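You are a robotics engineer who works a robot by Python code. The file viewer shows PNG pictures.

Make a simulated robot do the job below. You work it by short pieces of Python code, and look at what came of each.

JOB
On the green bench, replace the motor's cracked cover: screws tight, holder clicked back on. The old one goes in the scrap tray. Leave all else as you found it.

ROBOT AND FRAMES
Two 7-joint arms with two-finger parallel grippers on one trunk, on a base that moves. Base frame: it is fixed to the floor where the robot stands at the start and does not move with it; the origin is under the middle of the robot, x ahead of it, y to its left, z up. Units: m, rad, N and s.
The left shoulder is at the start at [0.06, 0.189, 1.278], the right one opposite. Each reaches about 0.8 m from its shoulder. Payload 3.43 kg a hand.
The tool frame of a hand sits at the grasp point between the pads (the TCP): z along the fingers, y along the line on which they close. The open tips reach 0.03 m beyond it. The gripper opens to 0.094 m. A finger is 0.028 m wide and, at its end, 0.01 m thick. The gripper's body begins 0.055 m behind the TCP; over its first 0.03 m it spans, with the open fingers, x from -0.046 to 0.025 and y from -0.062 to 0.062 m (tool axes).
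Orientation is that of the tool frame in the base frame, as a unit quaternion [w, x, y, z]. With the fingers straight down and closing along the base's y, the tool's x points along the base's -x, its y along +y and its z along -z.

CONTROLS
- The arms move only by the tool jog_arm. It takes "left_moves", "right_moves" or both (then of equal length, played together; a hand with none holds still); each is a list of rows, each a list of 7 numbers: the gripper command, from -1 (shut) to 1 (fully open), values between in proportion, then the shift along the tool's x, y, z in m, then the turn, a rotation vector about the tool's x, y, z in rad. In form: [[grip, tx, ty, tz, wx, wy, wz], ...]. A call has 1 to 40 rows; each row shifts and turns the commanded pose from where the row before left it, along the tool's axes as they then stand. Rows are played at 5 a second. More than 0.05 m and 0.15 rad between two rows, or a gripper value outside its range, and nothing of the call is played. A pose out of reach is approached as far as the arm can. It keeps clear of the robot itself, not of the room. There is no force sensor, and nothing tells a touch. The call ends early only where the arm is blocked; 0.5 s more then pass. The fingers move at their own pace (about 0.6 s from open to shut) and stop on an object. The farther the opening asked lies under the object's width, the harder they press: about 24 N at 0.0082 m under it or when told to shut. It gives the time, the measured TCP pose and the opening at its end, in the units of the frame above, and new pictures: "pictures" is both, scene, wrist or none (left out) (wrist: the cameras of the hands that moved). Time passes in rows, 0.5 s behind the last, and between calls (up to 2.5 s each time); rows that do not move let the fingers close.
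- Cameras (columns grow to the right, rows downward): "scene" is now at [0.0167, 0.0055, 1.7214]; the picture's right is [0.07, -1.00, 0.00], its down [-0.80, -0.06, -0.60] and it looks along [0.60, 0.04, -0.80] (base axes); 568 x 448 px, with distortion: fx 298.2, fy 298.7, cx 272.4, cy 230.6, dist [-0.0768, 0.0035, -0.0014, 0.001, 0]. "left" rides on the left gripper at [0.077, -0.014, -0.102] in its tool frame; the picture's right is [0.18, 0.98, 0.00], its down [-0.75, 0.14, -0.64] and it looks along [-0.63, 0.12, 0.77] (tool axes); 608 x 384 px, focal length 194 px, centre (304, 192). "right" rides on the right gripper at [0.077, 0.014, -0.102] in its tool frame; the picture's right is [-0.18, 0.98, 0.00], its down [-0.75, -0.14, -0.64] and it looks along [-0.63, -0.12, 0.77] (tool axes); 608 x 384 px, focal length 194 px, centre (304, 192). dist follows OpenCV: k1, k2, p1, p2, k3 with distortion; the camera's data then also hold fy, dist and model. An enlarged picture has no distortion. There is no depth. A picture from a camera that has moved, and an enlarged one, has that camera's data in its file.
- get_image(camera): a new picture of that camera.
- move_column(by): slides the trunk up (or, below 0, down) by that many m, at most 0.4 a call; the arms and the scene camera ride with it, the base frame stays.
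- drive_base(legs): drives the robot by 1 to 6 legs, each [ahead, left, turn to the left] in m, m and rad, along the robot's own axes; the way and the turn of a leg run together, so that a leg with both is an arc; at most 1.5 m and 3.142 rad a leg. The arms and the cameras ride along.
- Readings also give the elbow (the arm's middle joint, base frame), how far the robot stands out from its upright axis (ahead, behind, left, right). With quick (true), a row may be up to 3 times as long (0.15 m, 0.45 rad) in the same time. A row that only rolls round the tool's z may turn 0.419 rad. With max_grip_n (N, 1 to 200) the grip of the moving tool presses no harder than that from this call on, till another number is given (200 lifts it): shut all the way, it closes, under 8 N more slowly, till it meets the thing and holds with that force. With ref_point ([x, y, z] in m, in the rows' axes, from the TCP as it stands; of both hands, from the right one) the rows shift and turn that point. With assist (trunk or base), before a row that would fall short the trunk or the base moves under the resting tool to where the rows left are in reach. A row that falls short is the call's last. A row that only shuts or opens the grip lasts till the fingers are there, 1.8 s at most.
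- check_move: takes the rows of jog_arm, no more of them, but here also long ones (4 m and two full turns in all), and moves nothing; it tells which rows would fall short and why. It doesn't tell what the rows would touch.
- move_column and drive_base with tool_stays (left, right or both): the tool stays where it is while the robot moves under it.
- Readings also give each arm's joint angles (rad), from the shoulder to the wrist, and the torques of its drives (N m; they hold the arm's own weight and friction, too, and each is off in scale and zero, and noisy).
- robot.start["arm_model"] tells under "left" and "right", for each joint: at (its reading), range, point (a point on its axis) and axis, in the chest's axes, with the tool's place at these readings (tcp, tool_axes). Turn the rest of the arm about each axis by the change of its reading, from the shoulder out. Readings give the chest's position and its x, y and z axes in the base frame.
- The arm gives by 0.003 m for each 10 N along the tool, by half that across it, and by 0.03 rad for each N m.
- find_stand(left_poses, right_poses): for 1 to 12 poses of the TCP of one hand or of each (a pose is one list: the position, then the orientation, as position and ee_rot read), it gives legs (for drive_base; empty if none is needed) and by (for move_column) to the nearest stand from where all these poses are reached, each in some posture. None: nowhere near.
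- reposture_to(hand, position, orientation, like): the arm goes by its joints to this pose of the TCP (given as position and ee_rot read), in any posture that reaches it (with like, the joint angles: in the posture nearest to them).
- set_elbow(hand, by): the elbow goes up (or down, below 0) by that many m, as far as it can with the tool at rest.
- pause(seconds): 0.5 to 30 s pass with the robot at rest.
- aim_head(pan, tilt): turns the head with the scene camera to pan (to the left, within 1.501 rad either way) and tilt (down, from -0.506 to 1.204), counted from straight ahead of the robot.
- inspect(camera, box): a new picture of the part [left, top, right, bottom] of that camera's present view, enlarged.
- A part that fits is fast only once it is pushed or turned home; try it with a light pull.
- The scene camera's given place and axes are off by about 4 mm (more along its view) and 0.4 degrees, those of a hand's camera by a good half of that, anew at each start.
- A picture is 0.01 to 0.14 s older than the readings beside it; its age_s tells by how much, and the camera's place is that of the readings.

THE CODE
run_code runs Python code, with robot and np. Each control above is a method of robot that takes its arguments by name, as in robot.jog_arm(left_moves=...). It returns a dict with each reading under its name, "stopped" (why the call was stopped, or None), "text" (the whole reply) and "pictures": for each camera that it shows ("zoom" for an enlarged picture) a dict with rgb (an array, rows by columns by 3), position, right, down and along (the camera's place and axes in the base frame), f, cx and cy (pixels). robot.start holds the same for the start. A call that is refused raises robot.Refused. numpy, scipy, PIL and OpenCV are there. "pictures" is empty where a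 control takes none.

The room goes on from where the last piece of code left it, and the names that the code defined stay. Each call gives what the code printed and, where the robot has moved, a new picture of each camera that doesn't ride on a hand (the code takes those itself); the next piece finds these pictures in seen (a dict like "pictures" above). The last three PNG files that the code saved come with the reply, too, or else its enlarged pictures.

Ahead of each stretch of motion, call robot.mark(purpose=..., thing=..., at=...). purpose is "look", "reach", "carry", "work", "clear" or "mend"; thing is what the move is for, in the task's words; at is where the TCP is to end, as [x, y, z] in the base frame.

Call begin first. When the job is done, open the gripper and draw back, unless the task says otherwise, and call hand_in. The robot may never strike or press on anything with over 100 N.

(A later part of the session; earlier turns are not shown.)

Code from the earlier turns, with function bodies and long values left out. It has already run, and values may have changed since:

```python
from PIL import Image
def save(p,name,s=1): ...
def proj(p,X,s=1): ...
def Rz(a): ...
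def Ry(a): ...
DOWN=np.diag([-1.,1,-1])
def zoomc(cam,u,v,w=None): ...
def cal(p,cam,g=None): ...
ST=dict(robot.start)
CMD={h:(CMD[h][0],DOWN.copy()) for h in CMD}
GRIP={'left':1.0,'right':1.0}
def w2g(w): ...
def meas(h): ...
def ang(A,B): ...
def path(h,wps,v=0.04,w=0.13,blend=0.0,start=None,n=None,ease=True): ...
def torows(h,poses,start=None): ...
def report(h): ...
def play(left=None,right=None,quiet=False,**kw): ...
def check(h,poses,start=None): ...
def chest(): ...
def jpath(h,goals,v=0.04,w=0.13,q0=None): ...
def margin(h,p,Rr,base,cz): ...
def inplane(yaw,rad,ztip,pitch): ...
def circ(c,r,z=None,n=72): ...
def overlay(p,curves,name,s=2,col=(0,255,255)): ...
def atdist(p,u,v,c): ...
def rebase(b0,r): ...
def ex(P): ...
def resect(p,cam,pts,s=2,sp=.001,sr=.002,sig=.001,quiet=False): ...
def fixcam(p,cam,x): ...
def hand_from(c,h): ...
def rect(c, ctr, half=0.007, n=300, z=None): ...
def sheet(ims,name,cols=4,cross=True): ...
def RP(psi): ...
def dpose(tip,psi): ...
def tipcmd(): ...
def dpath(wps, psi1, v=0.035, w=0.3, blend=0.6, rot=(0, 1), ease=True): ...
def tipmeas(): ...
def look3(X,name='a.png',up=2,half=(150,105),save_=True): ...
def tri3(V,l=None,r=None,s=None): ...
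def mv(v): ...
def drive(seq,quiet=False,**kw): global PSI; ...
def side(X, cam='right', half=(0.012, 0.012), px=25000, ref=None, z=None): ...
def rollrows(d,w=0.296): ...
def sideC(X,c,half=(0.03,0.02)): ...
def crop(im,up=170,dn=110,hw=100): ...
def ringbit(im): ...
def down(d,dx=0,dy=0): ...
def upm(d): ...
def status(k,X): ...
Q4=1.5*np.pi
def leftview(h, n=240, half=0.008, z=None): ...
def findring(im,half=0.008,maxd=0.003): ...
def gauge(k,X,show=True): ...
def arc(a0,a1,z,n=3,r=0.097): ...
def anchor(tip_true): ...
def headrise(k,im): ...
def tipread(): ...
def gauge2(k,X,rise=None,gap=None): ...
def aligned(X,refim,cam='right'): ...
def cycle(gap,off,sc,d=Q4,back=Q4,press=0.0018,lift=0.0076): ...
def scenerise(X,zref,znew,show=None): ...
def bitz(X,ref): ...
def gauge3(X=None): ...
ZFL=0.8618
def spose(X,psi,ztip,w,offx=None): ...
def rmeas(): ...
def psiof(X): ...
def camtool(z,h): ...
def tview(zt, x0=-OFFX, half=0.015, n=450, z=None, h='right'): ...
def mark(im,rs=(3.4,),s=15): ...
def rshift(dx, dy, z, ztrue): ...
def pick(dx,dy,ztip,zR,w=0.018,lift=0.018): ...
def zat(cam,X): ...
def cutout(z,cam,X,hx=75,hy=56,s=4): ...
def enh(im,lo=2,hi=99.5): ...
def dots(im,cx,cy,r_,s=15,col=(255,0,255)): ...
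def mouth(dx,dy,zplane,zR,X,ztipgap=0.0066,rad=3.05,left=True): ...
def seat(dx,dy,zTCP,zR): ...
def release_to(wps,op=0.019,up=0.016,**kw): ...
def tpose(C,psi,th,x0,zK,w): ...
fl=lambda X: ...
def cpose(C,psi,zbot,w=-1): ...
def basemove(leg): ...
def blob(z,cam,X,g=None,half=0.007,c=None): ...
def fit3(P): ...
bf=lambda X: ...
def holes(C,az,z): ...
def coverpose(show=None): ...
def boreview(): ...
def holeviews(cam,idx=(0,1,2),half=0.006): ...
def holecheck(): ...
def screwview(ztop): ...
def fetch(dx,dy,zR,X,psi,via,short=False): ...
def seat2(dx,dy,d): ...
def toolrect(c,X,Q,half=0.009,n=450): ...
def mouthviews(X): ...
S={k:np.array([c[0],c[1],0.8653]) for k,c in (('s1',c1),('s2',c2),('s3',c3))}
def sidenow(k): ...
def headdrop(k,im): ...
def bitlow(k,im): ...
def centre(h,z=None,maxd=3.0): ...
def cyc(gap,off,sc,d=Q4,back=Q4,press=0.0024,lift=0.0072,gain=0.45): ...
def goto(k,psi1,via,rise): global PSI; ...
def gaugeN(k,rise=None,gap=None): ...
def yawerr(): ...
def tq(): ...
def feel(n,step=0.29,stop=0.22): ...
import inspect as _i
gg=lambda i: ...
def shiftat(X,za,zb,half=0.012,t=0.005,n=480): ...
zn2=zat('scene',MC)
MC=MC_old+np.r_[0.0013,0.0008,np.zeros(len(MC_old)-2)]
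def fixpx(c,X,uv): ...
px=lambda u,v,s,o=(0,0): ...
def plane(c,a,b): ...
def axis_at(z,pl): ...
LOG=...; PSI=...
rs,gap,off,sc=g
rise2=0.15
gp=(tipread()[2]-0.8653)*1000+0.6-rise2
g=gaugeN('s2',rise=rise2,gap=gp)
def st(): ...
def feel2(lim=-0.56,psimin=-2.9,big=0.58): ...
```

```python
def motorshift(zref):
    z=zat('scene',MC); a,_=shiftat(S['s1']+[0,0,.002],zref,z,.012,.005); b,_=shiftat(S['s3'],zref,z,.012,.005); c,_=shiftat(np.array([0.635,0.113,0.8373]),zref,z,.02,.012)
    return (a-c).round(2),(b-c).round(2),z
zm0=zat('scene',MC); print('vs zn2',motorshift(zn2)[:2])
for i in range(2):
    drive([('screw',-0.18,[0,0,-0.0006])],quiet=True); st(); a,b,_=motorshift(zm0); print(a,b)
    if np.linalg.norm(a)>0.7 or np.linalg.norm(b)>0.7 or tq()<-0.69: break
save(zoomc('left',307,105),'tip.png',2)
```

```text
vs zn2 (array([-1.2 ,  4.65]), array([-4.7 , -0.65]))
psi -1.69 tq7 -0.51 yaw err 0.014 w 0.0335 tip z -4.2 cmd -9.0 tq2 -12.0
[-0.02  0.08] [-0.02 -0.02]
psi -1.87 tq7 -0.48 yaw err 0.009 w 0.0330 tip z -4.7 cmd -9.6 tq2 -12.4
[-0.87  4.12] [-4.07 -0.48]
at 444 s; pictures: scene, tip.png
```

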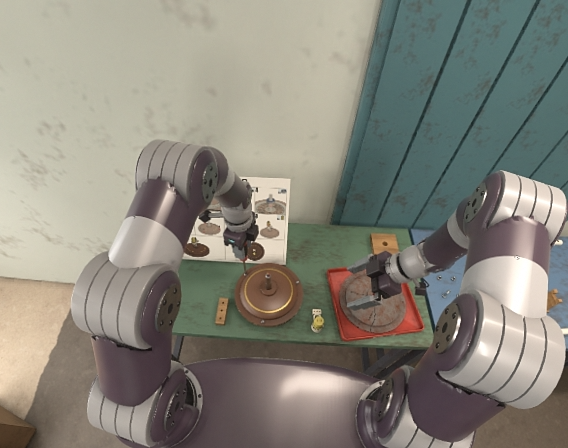

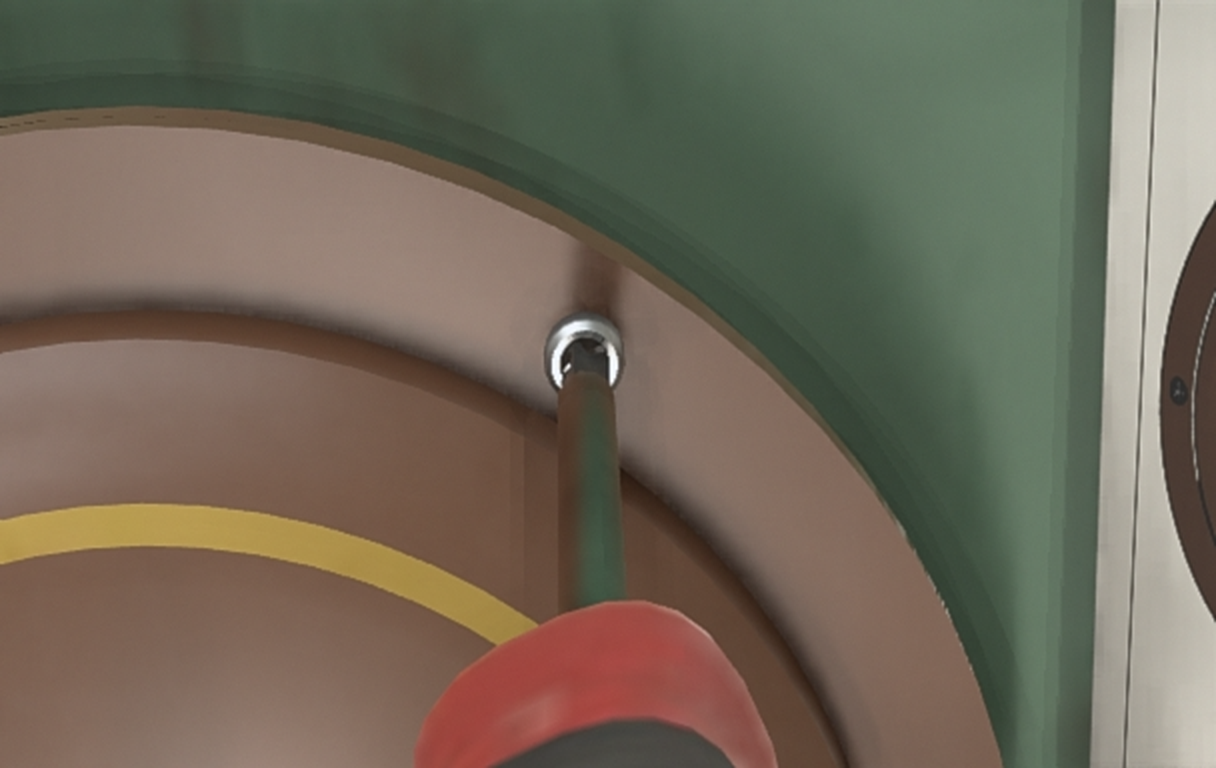

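```python
zn3=zat('scene',MC)
for nm,X,hf,t in [('s1',S['s1']+[0,0,.002],.018,.005),('s3',S['s3'],.018,.005),('shaft',[MC[0]+0.001,MC[1],0.9705],.022,.009),('hub',[MC[0]-0.01,MC[1],0.897],.04,.028),('block',[0.635,0.113,0.8373],.02,.012)]:
    print(nm,*shiftat(np.array(X),zn2,zn3,hf,t))
A=rect(cal(zn2,'scene'),[MC[0],MC[1],ZFL],half=0.15,n=750); B=rect(cal(zn3,'scene'),[MC[0],MC[1],ZFL],half=0.15,n=750)
Image.fromarray(np.hstack([A,B])).save('cmp.png')
f=robot.get_image(camera='right')['pictures']['right']; u,v=proj(cal(f,'right'),[[MC[0],MC[1],0.86]])[0]
zr_=zoomc('right',u,v,w=220); save(zr_,'r3.png',2)
print(ST['left_joint torques'])
```

```text
s1 [-1.875  8.55 ] 0.9788195
s3 [-8.55  -1.275] 0.6908646
shaft [-2.475   1.7417] 0.9546575
hub [-2.5     1.6667] 0.9860694
block [ 0.1667 -0.0833] 0.9954882
[-1.11, -12.42, -3.81, -1.08, -0.85, 0.26, -0.48]
at 444 s; pictures: cmp.png, r3.png
```

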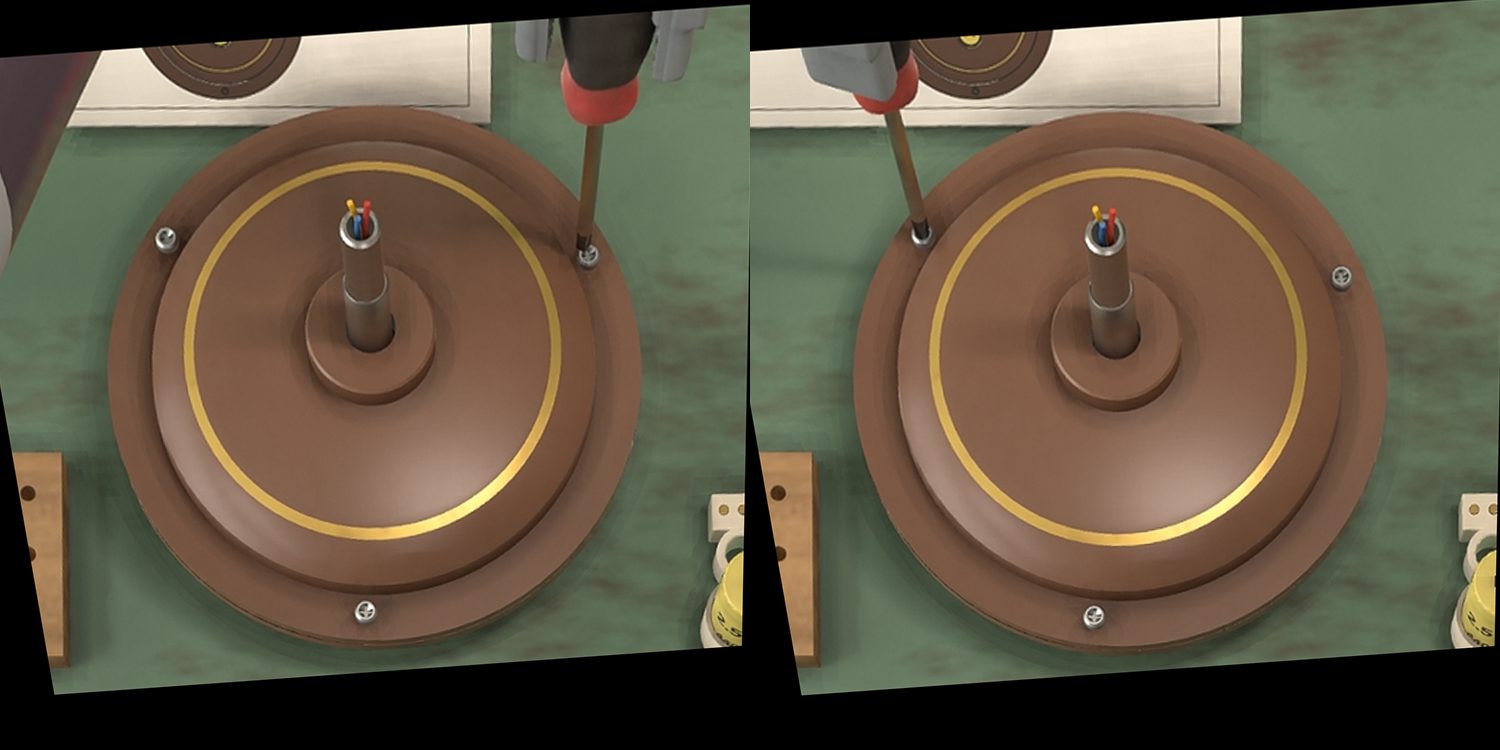

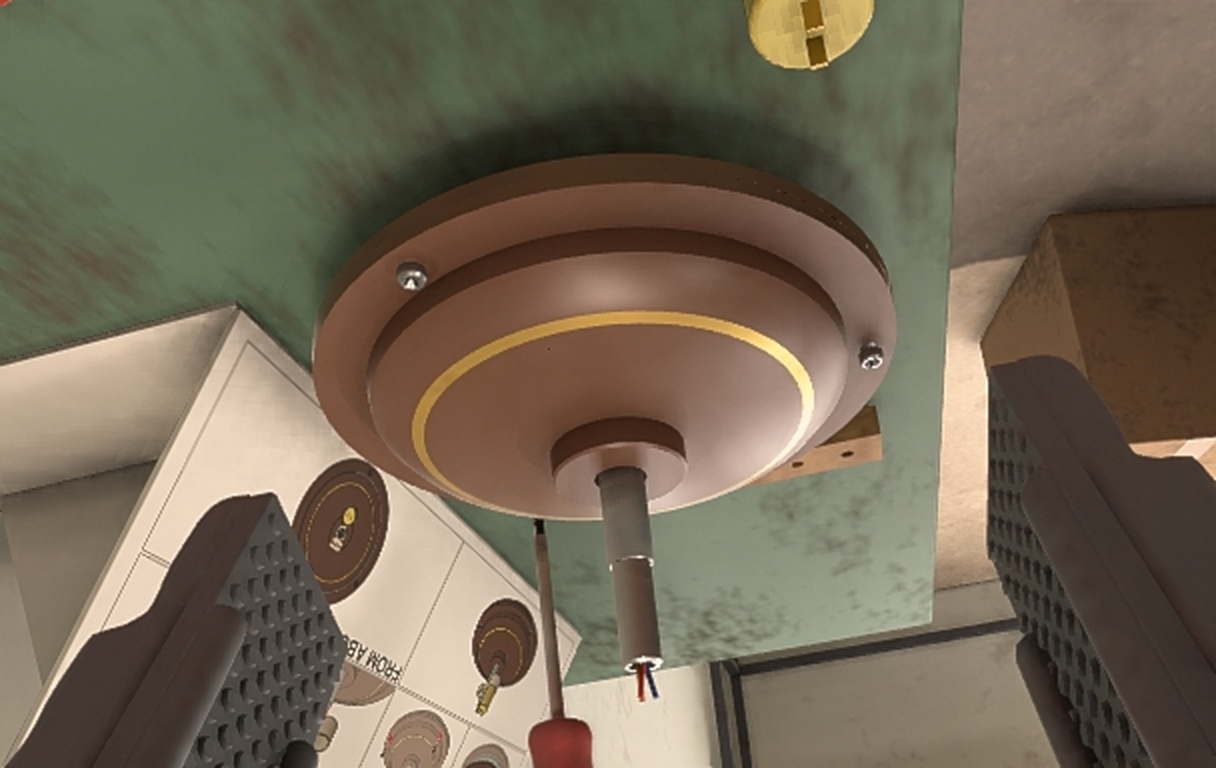

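```python
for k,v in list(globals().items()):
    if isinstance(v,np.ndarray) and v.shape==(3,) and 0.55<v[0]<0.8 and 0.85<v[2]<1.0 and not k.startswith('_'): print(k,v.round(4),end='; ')
print()
for k,v in list(globals().items()):
    if isinstance(v,np.ndarray) and v.shape==(3,3) and abs(np.linalg.det(v)-1)<1e-3 and not k.startswith('_'): print(k,'z',v[:,2].round(3),'y',v[:,1].round(3))
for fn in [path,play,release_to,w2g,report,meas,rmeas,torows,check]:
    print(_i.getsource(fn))
print(CMD['right'],GRIP)
```

```text
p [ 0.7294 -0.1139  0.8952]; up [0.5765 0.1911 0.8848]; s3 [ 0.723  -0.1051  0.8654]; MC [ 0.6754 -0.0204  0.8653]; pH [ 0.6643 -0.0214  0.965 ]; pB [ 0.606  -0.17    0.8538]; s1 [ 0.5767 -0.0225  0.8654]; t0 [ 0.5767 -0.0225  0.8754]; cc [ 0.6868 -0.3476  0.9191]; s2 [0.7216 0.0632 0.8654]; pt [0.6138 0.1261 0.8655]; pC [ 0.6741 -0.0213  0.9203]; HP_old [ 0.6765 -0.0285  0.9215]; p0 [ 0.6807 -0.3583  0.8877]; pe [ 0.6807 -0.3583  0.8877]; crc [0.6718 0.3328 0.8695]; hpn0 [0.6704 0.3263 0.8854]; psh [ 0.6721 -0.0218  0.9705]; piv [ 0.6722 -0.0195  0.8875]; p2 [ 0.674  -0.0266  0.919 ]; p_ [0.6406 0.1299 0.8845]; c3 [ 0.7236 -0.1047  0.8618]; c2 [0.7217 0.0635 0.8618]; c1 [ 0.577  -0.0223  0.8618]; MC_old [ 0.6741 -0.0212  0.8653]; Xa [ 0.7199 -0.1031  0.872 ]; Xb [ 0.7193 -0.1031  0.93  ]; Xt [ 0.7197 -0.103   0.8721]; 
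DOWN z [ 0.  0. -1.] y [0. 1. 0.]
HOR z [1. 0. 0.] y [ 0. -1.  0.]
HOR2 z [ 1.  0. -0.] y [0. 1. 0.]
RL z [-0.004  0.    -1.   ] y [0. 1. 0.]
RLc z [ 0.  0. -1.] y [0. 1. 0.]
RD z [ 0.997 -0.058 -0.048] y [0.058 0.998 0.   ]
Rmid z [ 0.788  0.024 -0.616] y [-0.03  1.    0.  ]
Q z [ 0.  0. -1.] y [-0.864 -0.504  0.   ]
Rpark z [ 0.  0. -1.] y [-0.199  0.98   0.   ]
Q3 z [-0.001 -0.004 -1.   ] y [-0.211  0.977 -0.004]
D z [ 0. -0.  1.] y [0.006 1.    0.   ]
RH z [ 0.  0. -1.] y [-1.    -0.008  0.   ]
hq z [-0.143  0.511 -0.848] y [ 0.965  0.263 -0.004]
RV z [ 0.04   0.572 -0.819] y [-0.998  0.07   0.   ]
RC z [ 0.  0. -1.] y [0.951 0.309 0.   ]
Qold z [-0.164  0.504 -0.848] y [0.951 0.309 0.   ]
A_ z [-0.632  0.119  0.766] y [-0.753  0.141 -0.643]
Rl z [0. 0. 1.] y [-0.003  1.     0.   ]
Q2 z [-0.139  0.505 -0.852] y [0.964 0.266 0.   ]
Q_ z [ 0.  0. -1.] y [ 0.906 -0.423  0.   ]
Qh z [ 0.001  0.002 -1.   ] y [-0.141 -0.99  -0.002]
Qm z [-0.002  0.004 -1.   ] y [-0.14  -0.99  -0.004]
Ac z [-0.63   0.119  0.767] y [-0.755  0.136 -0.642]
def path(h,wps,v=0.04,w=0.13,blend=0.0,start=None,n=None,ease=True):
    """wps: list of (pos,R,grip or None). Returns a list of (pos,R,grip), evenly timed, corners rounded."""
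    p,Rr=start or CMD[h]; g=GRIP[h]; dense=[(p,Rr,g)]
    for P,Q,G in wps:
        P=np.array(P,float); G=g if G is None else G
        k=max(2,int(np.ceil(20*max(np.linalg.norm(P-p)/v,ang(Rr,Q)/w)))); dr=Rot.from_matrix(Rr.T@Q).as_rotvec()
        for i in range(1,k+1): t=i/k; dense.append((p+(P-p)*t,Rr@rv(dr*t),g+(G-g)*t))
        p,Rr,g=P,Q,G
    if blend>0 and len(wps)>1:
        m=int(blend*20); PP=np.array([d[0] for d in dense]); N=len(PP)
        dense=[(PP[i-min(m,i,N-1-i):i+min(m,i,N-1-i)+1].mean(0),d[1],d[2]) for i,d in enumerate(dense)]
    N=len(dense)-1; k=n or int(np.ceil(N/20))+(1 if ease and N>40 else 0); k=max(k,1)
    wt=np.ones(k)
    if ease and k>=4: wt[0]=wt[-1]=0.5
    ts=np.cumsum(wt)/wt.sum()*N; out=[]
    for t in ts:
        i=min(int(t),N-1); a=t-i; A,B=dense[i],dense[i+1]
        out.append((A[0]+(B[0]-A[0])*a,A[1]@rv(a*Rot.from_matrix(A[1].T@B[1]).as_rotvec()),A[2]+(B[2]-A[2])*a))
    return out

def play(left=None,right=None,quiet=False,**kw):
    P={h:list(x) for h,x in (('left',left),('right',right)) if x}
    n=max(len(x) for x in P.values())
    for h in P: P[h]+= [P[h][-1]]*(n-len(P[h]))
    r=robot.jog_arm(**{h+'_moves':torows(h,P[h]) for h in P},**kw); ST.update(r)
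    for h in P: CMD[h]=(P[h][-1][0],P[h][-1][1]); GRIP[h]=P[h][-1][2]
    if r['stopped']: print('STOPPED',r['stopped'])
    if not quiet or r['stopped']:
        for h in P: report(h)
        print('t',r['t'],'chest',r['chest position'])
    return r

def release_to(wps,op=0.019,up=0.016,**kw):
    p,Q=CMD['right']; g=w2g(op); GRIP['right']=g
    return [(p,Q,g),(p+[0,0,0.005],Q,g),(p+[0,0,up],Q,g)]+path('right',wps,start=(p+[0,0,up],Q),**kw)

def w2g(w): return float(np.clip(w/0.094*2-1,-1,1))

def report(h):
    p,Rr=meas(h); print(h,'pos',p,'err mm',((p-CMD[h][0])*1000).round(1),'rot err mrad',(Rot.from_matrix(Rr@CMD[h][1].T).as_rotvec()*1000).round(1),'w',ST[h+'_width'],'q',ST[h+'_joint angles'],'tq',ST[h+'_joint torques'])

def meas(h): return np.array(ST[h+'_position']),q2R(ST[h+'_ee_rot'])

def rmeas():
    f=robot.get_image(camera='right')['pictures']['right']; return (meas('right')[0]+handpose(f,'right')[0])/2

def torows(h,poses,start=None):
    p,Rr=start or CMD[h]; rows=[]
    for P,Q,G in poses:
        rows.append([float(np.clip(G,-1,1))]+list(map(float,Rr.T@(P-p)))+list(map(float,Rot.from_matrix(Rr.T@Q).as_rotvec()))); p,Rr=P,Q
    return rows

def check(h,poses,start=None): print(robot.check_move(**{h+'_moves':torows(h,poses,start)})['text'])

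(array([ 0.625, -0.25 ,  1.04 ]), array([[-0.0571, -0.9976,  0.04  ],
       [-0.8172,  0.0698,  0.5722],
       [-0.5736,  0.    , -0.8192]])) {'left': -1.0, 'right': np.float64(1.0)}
at 444 s; pictures: none, as the robot has not moved
```

```python
def remotor(dc,th):
    global MC
    c=np.array(MC[:2])
    for k in S: S[k]=np.r_[c+dc+Rz(th)[:2,:2]@(S[k][:2]-c),S[k][2]]
    MC=np.r_[c+dc,MC[2]]
remotor(np.array([-0.0026,0.0018]),-0.070); print(S,MC)
RS=Rz(np.radians(100))@Ry(np.radians(-45))@DOWN; print(RS[:,2],RS[:,0])
pS=np.array([MC[0],MC[1],0.925])-0.015*RS[:,2]; pre=pS-0.042*RS[:,2]
PR=path('right',[(pre-0.04*RS[:,2],RS,w2g(0.05)),(pre,RS,None)],v=0.03,w=0.1,blend=0.7)
t=tipcmd(); PL=[dpose(t+[0,0,0.003],PSI+0.05),dpose(t+[0,0,0.008],PSI+0.07),dpose(t+[0,0,0.0135],PSI+0.07)]
print(robot.check_move(right_moves=torows('right',PR+[(pS,RS,0.)]))['text'],len(PR),pS,pre)
```

```text
{'s1': array([ 0.576 , -0.0096,  0.8653]), 's2': array([0.7285, 0.0604, 0.8653]), 's3': array([ 0.7134, -0.1069,  0.8653])} [ 0.6728 -0.0186  0.8653]
[-0.1228  0.6964 -0.7071] [ 0.1228 -0.6964 -0.7071]
every row is in reach 9 [ 0.6746 -0.029   0.9356] [ 0.6798 -0.0583  0.9653]
at 444 s; pictures: scene
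```

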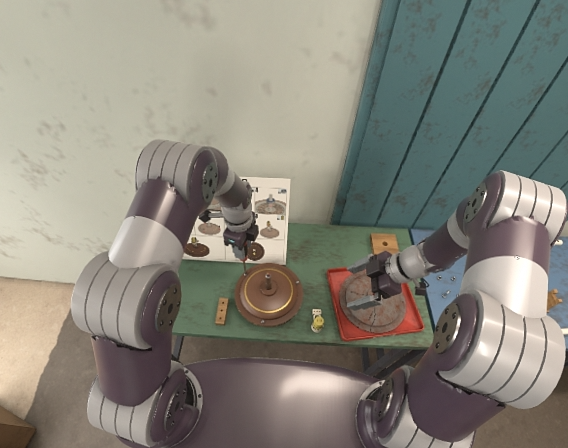

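```python
PL=[dpose(t+[0,0,0.003],PSI+0.05),dpose(t+[0,0,0.009],PSI+0.07),dpose(t+[0,0,0.015],PSI+0.07)]
robot.mark(purpose='reach',thing='motor',at=list(map(float,pS)))
play(left=PL,right=PR); PSI+=0.07
zl3=zoomc('left',307,105); save(zl3,'tip.png',2)
f=robot.get_image(camera='right')['pictures']['right']; u,v=proj(cal(f,'right'),[[MC[0],MC[1],0.925]])[0]
zr_=zoomc('right',u,v+10,w=240); c=cal(zr_,'right')
overlay(c,[np.array([[MC[0],MC[1],0.897],[MC[0],MC[1],0.9705]]),circ([MC[0],MC[1],0.897],0.0255)],'r3.png')
```

```text
left pos [0.7262 0.0589 1.043 ] err mm [ 1.9  0.1 -0.6] rot err mrad [  2.5  -3.1 -14.2] w 0.0325 q [-0.162, 0.524, 0.579, 1.454, -0.003, 0.581, -1.646] tq [-0.71, -20.14, -7.55, -3.58, -0.17, 0.18, -0.12]
right pos [ 0.6802 -0.0582  0.9657] err mm [0.4 0.1 0.4] rot err mrad [ 1.9  9.4 -0.6] w 0.05 q [-0.129, 0.798, 0.754, 1.264, 1.218, 0.853, -2.695] tq [0.07, -14.8, -8.5, -2.4, 0.23, 0.75, 0.03]
t 446.3 chest [0.2569, -0.064, 1.2782]
at 446 s; pictures: scene, tip.png, r3.png
```

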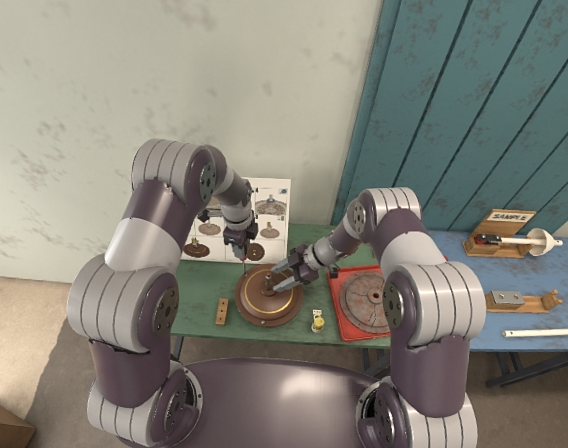

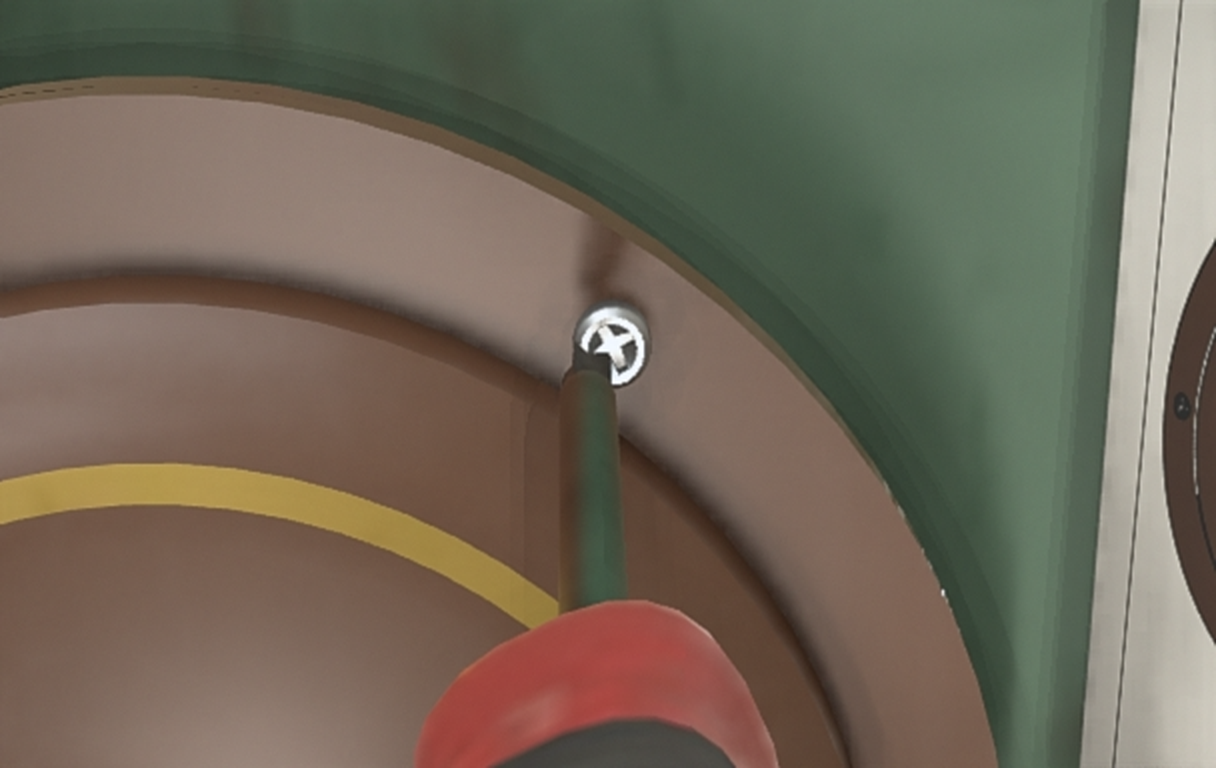

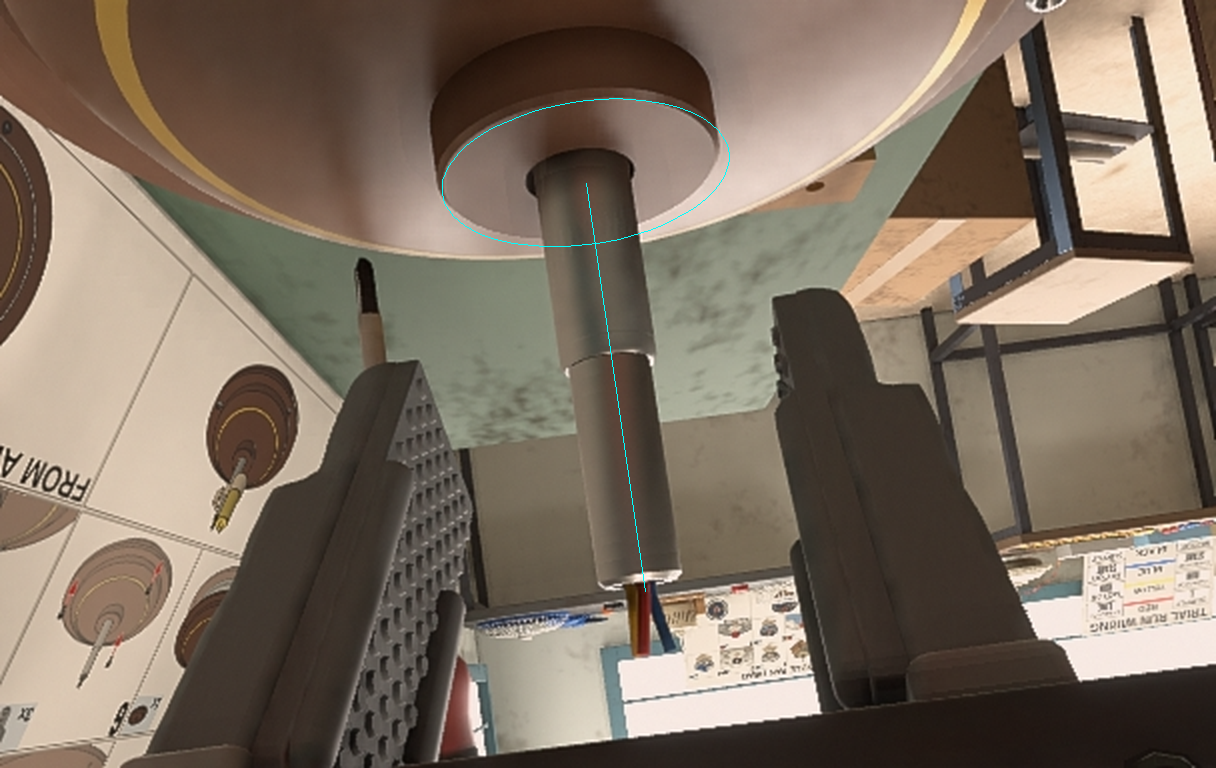

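```python
zr4=zat('right',S['s2']+[0,0,0.015]); zs4=zat('scene',S['s2']+[0,0,0.02])
a=Image.fromarray(zl3['rgb'][120:240,240:360]).resize((720,720),Image.LANCZOS)
u,v=proj(cal(zs4,'scene'),[S['s2']+[0,0,0.012]])[0]; oS=(int(u)-60,int(v)-70); b=Image.fromarray(zs4['rgb'][oS[1]:oS[1]+120,oS[0]:oS[0]+120]).resize((720,720),Image.LANCZOS)
Image.fromarray(np.hstack([np.array(a),np.array(b)])).save('tip.png'); print(oS)
overlay(cal(zr4,'right'),[np.array([tipread()]),circ([MC[0],MC[1],0.897],0.0255)],'r3.png'); print(tipread())
```

```text
(226, 158)
[0.7276 0.0628 0.8701]
at 446 s; pictures: tip.png, r3.png
```

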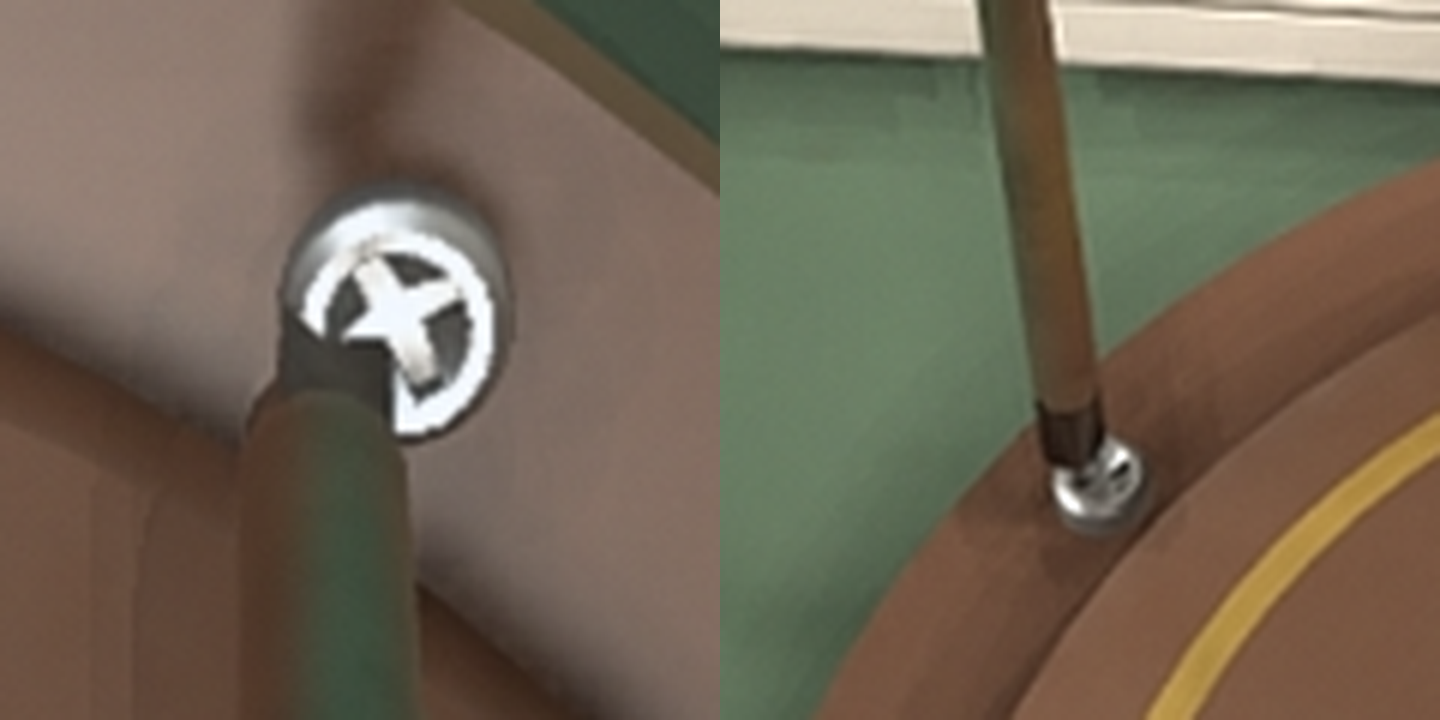

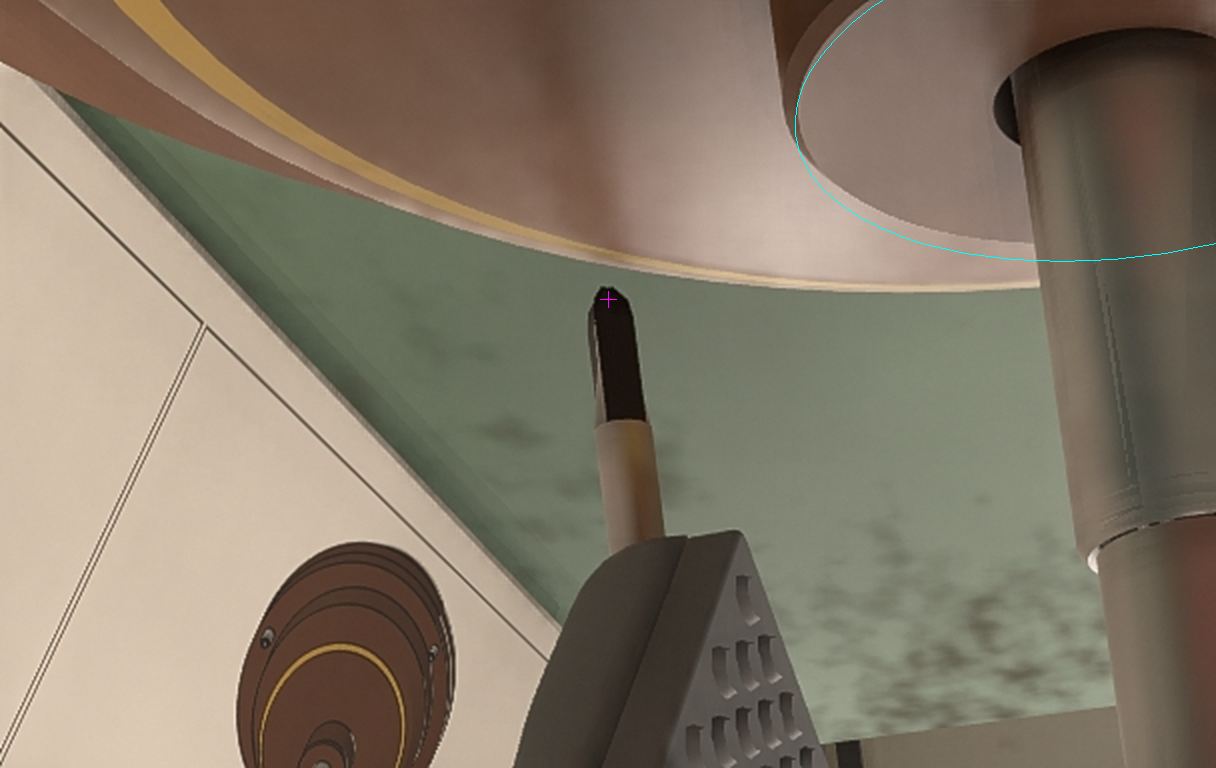

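```python
TIP=np.array([0.0021,0.0002,0.1729]); TIPC=np.array([0.0022,0.0001,0.1737])
pS2=pS+[0.0005,0,0]
PR=path('right',[(pS2,RS,w2g(0.04))],v=0.016,w=0.1)+[(pS2,RS,-1.0)]
play(right=PR)
zm1=zat('scene',MC)
for nm,X,hf,t in [('s1',S['s1']+[0,0,.002],.012,.005),('block',[0.635,0.113,0.8373],.02,.012)]: print(nm,*shiftat(np.array(X),zn3,zm1,hf,t))
gp=(tipread()[2]-0.8653)*1000+0.6
off,lv,sc=centre(gp/1000); print(gp,off*1000,sc)
Image.fromarray(lv).resize((720,720)).save('tip.png'); save(zm1,'s3.png',2)
save(zoomc('right',304,170,w=260),'r3.png',2)
```

```text
right pos [ 0.6753 -0.0282  0.9343] err mm [ 0.2  0.8 -1.3] rot err mrad [-2.2  5.6 -3.5] w 0.0184 q [-0.206, 0.89, 0.768, 1.178, 1.307, 0.822, -2.714] tq [0.49, -14.98, -8.1, -2.66, 0.28, 0.98, 0.01]
t 448.3 chest [0.2568, -0.0638, 1.2782]
s1 [0.05 0.05] 0.9697227
block [0.0833 0.0833] 0.9951515
5.356994158219285 [ 2.7833 -0.5397  0.    ] 3.321352
at 448 s; pictures: scene, tip.png, s3.png, r3.png
```

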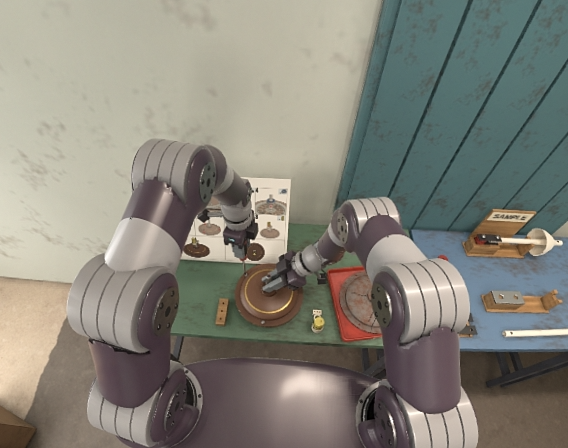

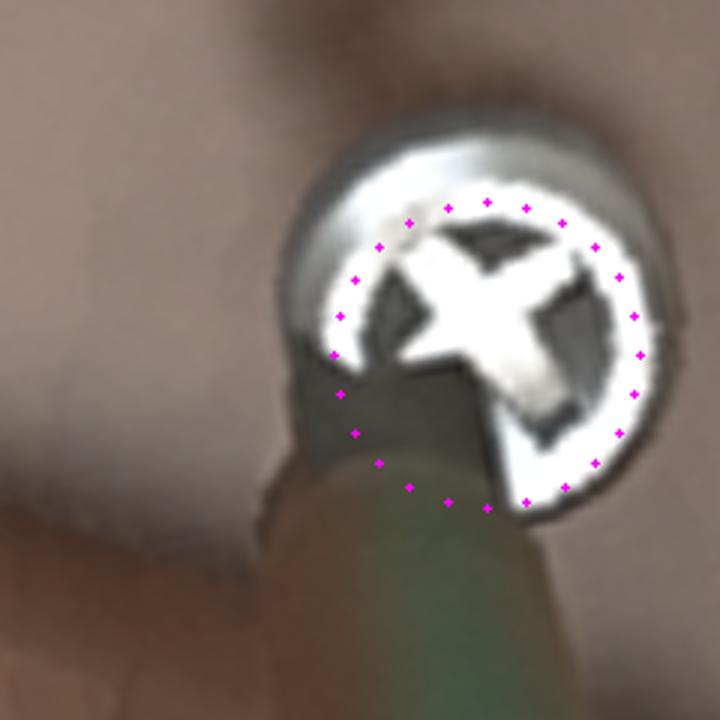

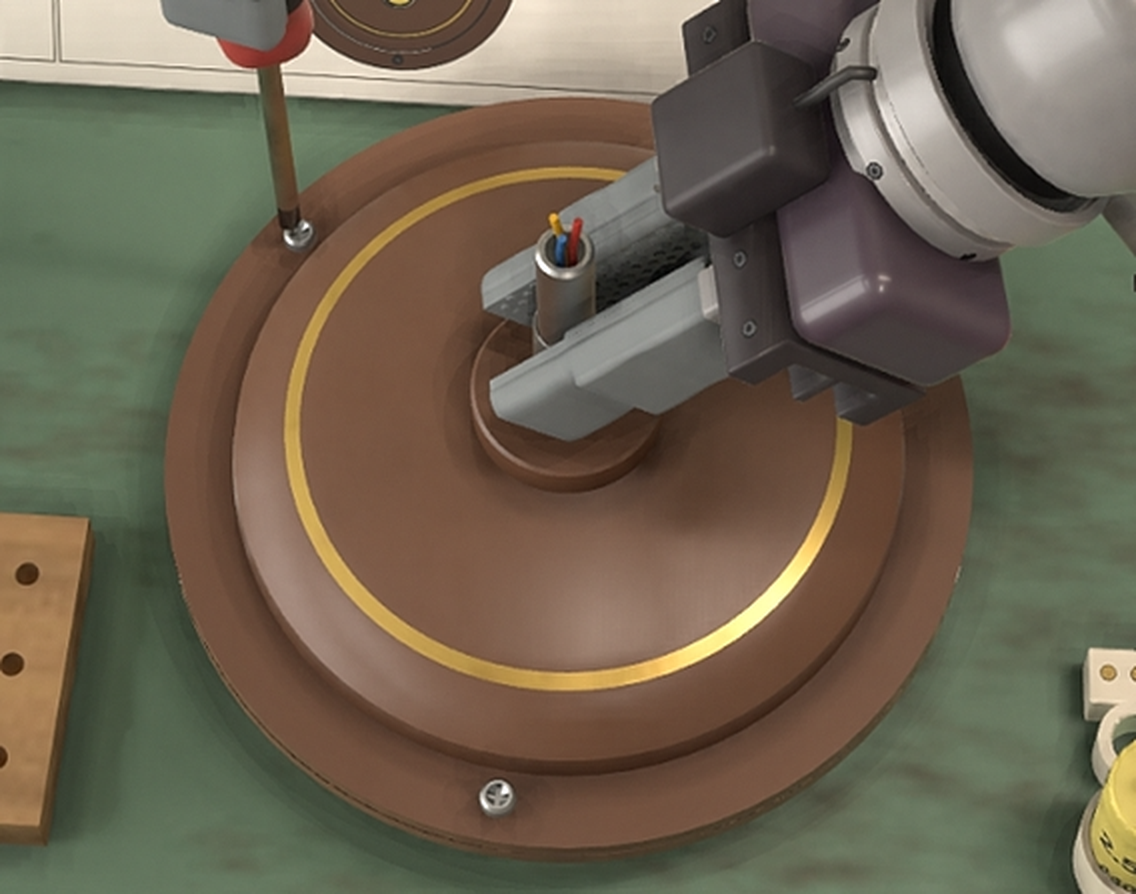

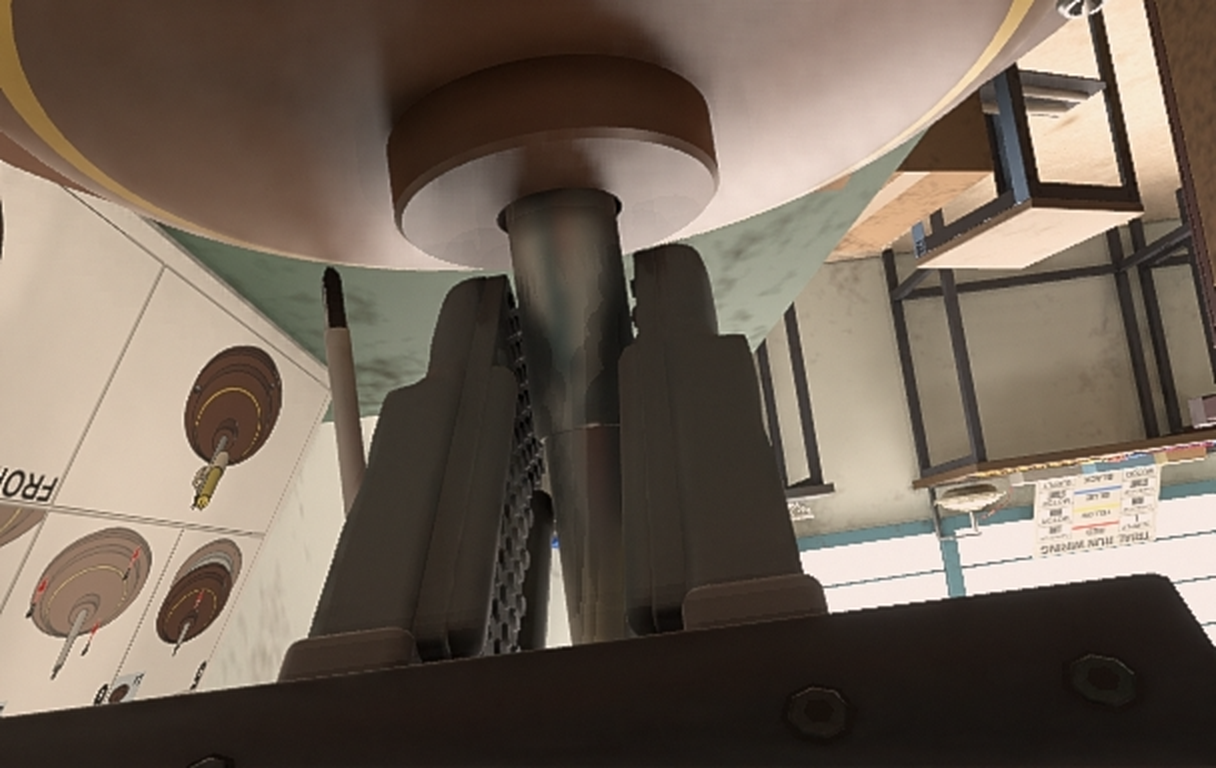

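```python
robot.mark(purpose='work',thing='screw',at=list(map(float,dpose(S['s2']+[0,0,-0.002],PSI)[0])))
drive([('screw',0.08,[off[0]*0.75,off[1]*0.75,-0.003])],quiet=True)
gp=(tipread()[2]-0.8653)*1000+0.6
off,lv,sc=centre(gp/1000); print(gp,off*1000,sc,(tipcmd()[2]-0.8653)*1000)
Image.fromarray(lv).resize((720,720)).save('tip.png')
def crossang(lv,n=240):
    # angle (CCW, mod 90 deg) of the bright cross in the hand's frame
    pass
```

```text
2.87199209754525 [1.3689 0.3704 0.    ] 3.4877741 2.388274122948064
at 449 s; pictures: scene, tip.png
```

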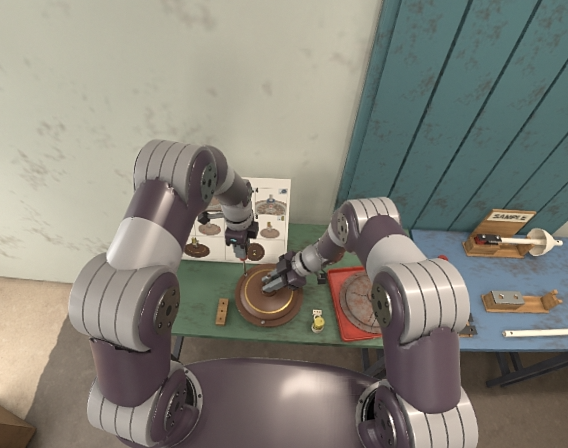

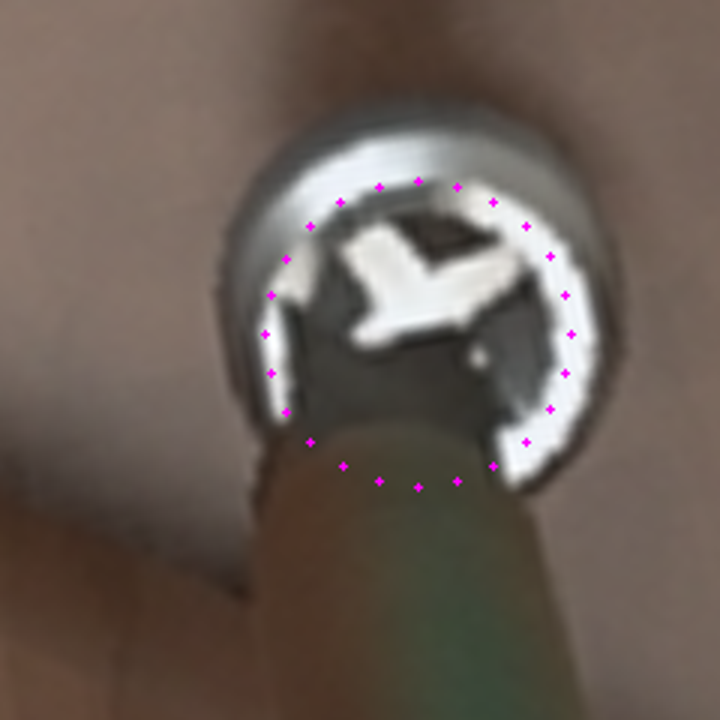

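```python
drive([('screw',-0.02,[0.0011,0.0003,-0.004]),('screw',-0.04,[0,0,-0.003]),('screw',-0.06,[0,0,-0.0025])],quiet=True); st()
HL=[zoomc('left',307,115)]
for i in range(2):
    drive([('screw',-0.13,[0,0,0])],quiet=True); st(); HL.append(zoomc('left',307,115))
    if tq()<-0.72: break
Image.fromarray(np.hstack([h['rgb'][60:,190:420] for h in HL])).resize((460*len(HL),648),Image.LANCZOS).save('tip.png')
z=zat('scene',MC); print(shiftat(S['s1']+[0,0,.002],zm1,z,.012,.005),shiftat(np.array([0.635,0.113,0.8373]),zm1,z,.02,.012))
```

```text
psi -1.84 tq7 -0.16 yaw err -0.011 w 0.0325 tip z -4.4 cmd -7.1 tq2 -15.8
psi -1.97 tq7 -0.67 yaw err 0.013 w 0.0331 tip z -4.5 cmd -7.1 tq2 -16.5
psi -2.10 tq7 -0.75 yaw err 0.017 w 0.0331 tip z -4.5 cmd -7.1 tq2 -17.1
(array([-0.15,  2.8 ]), np.float32(0.9907204)) (array([0.    , 0.0833]), np.float32(0.9992272))
at 451 s; pictures: scene, tip.png
```

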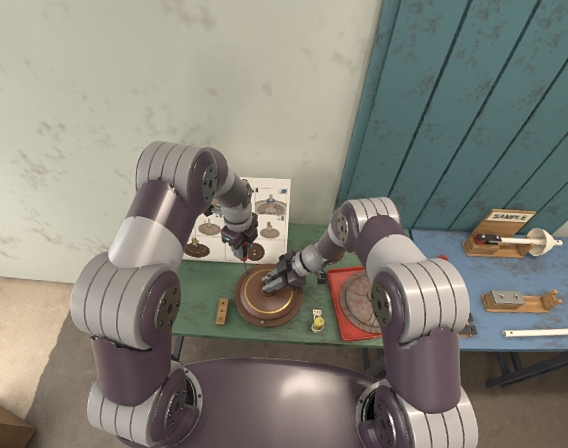

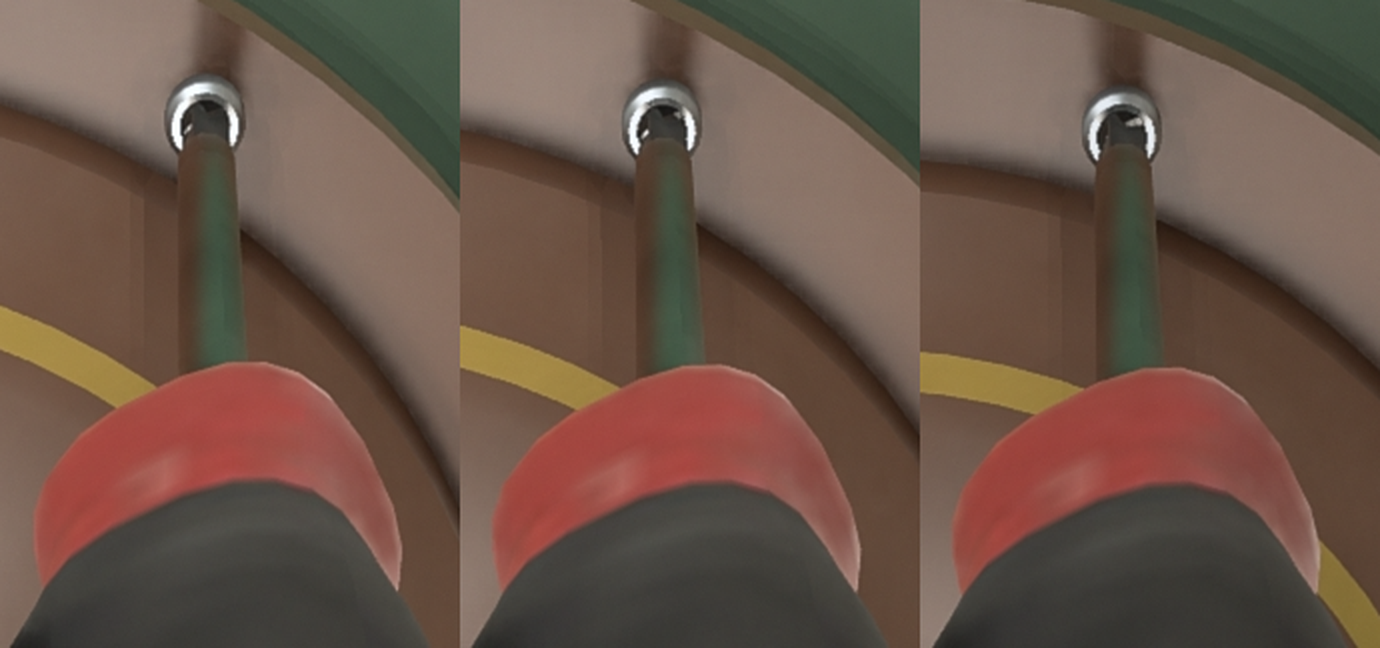

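```python
drive([('screw',0.06,[0,0,0.003]),('screw',0.03,[0,0,0.006]),mv([0,0,0.005])],quiet=True); st()
zl4=zoomc('left',307,105); zm2=zat('scene',MC)
d1,_=shiftat(S['s1']+[0,0,.002],zm1,zm2,.012,.005); db,_=shiftat(np.array([0.635,0.113,0.8373]),zm1,zm2,.02,.012); ds,_=shiftat(np.array([MC[0]+0.001,MC[1],0.9705]),zm1,zm2,.016,.007); print(d1-db,ds-db)
a=Image.fromarray(zl4['rgb'][120:240,240:360]).resize((720,720),Image.LANCZOS); b=Image.fromarray(zl3['rgb'][120:240,240:360]).resize((720,720),Image.LANCZOS)
Image.fromarray(np.hstack([np.array(a),np.array(b)])).save('tip.png')
```

```text
psi -2.01 tq7 -0.16 yaw err -0.012 w 0.0329 tip z 6.7 cmd 6.9 tq2 -20.4
[-0.1667  2.75  ] [-0.05   -0.0667]
at 452 s; pictures: scene, tip.png
```

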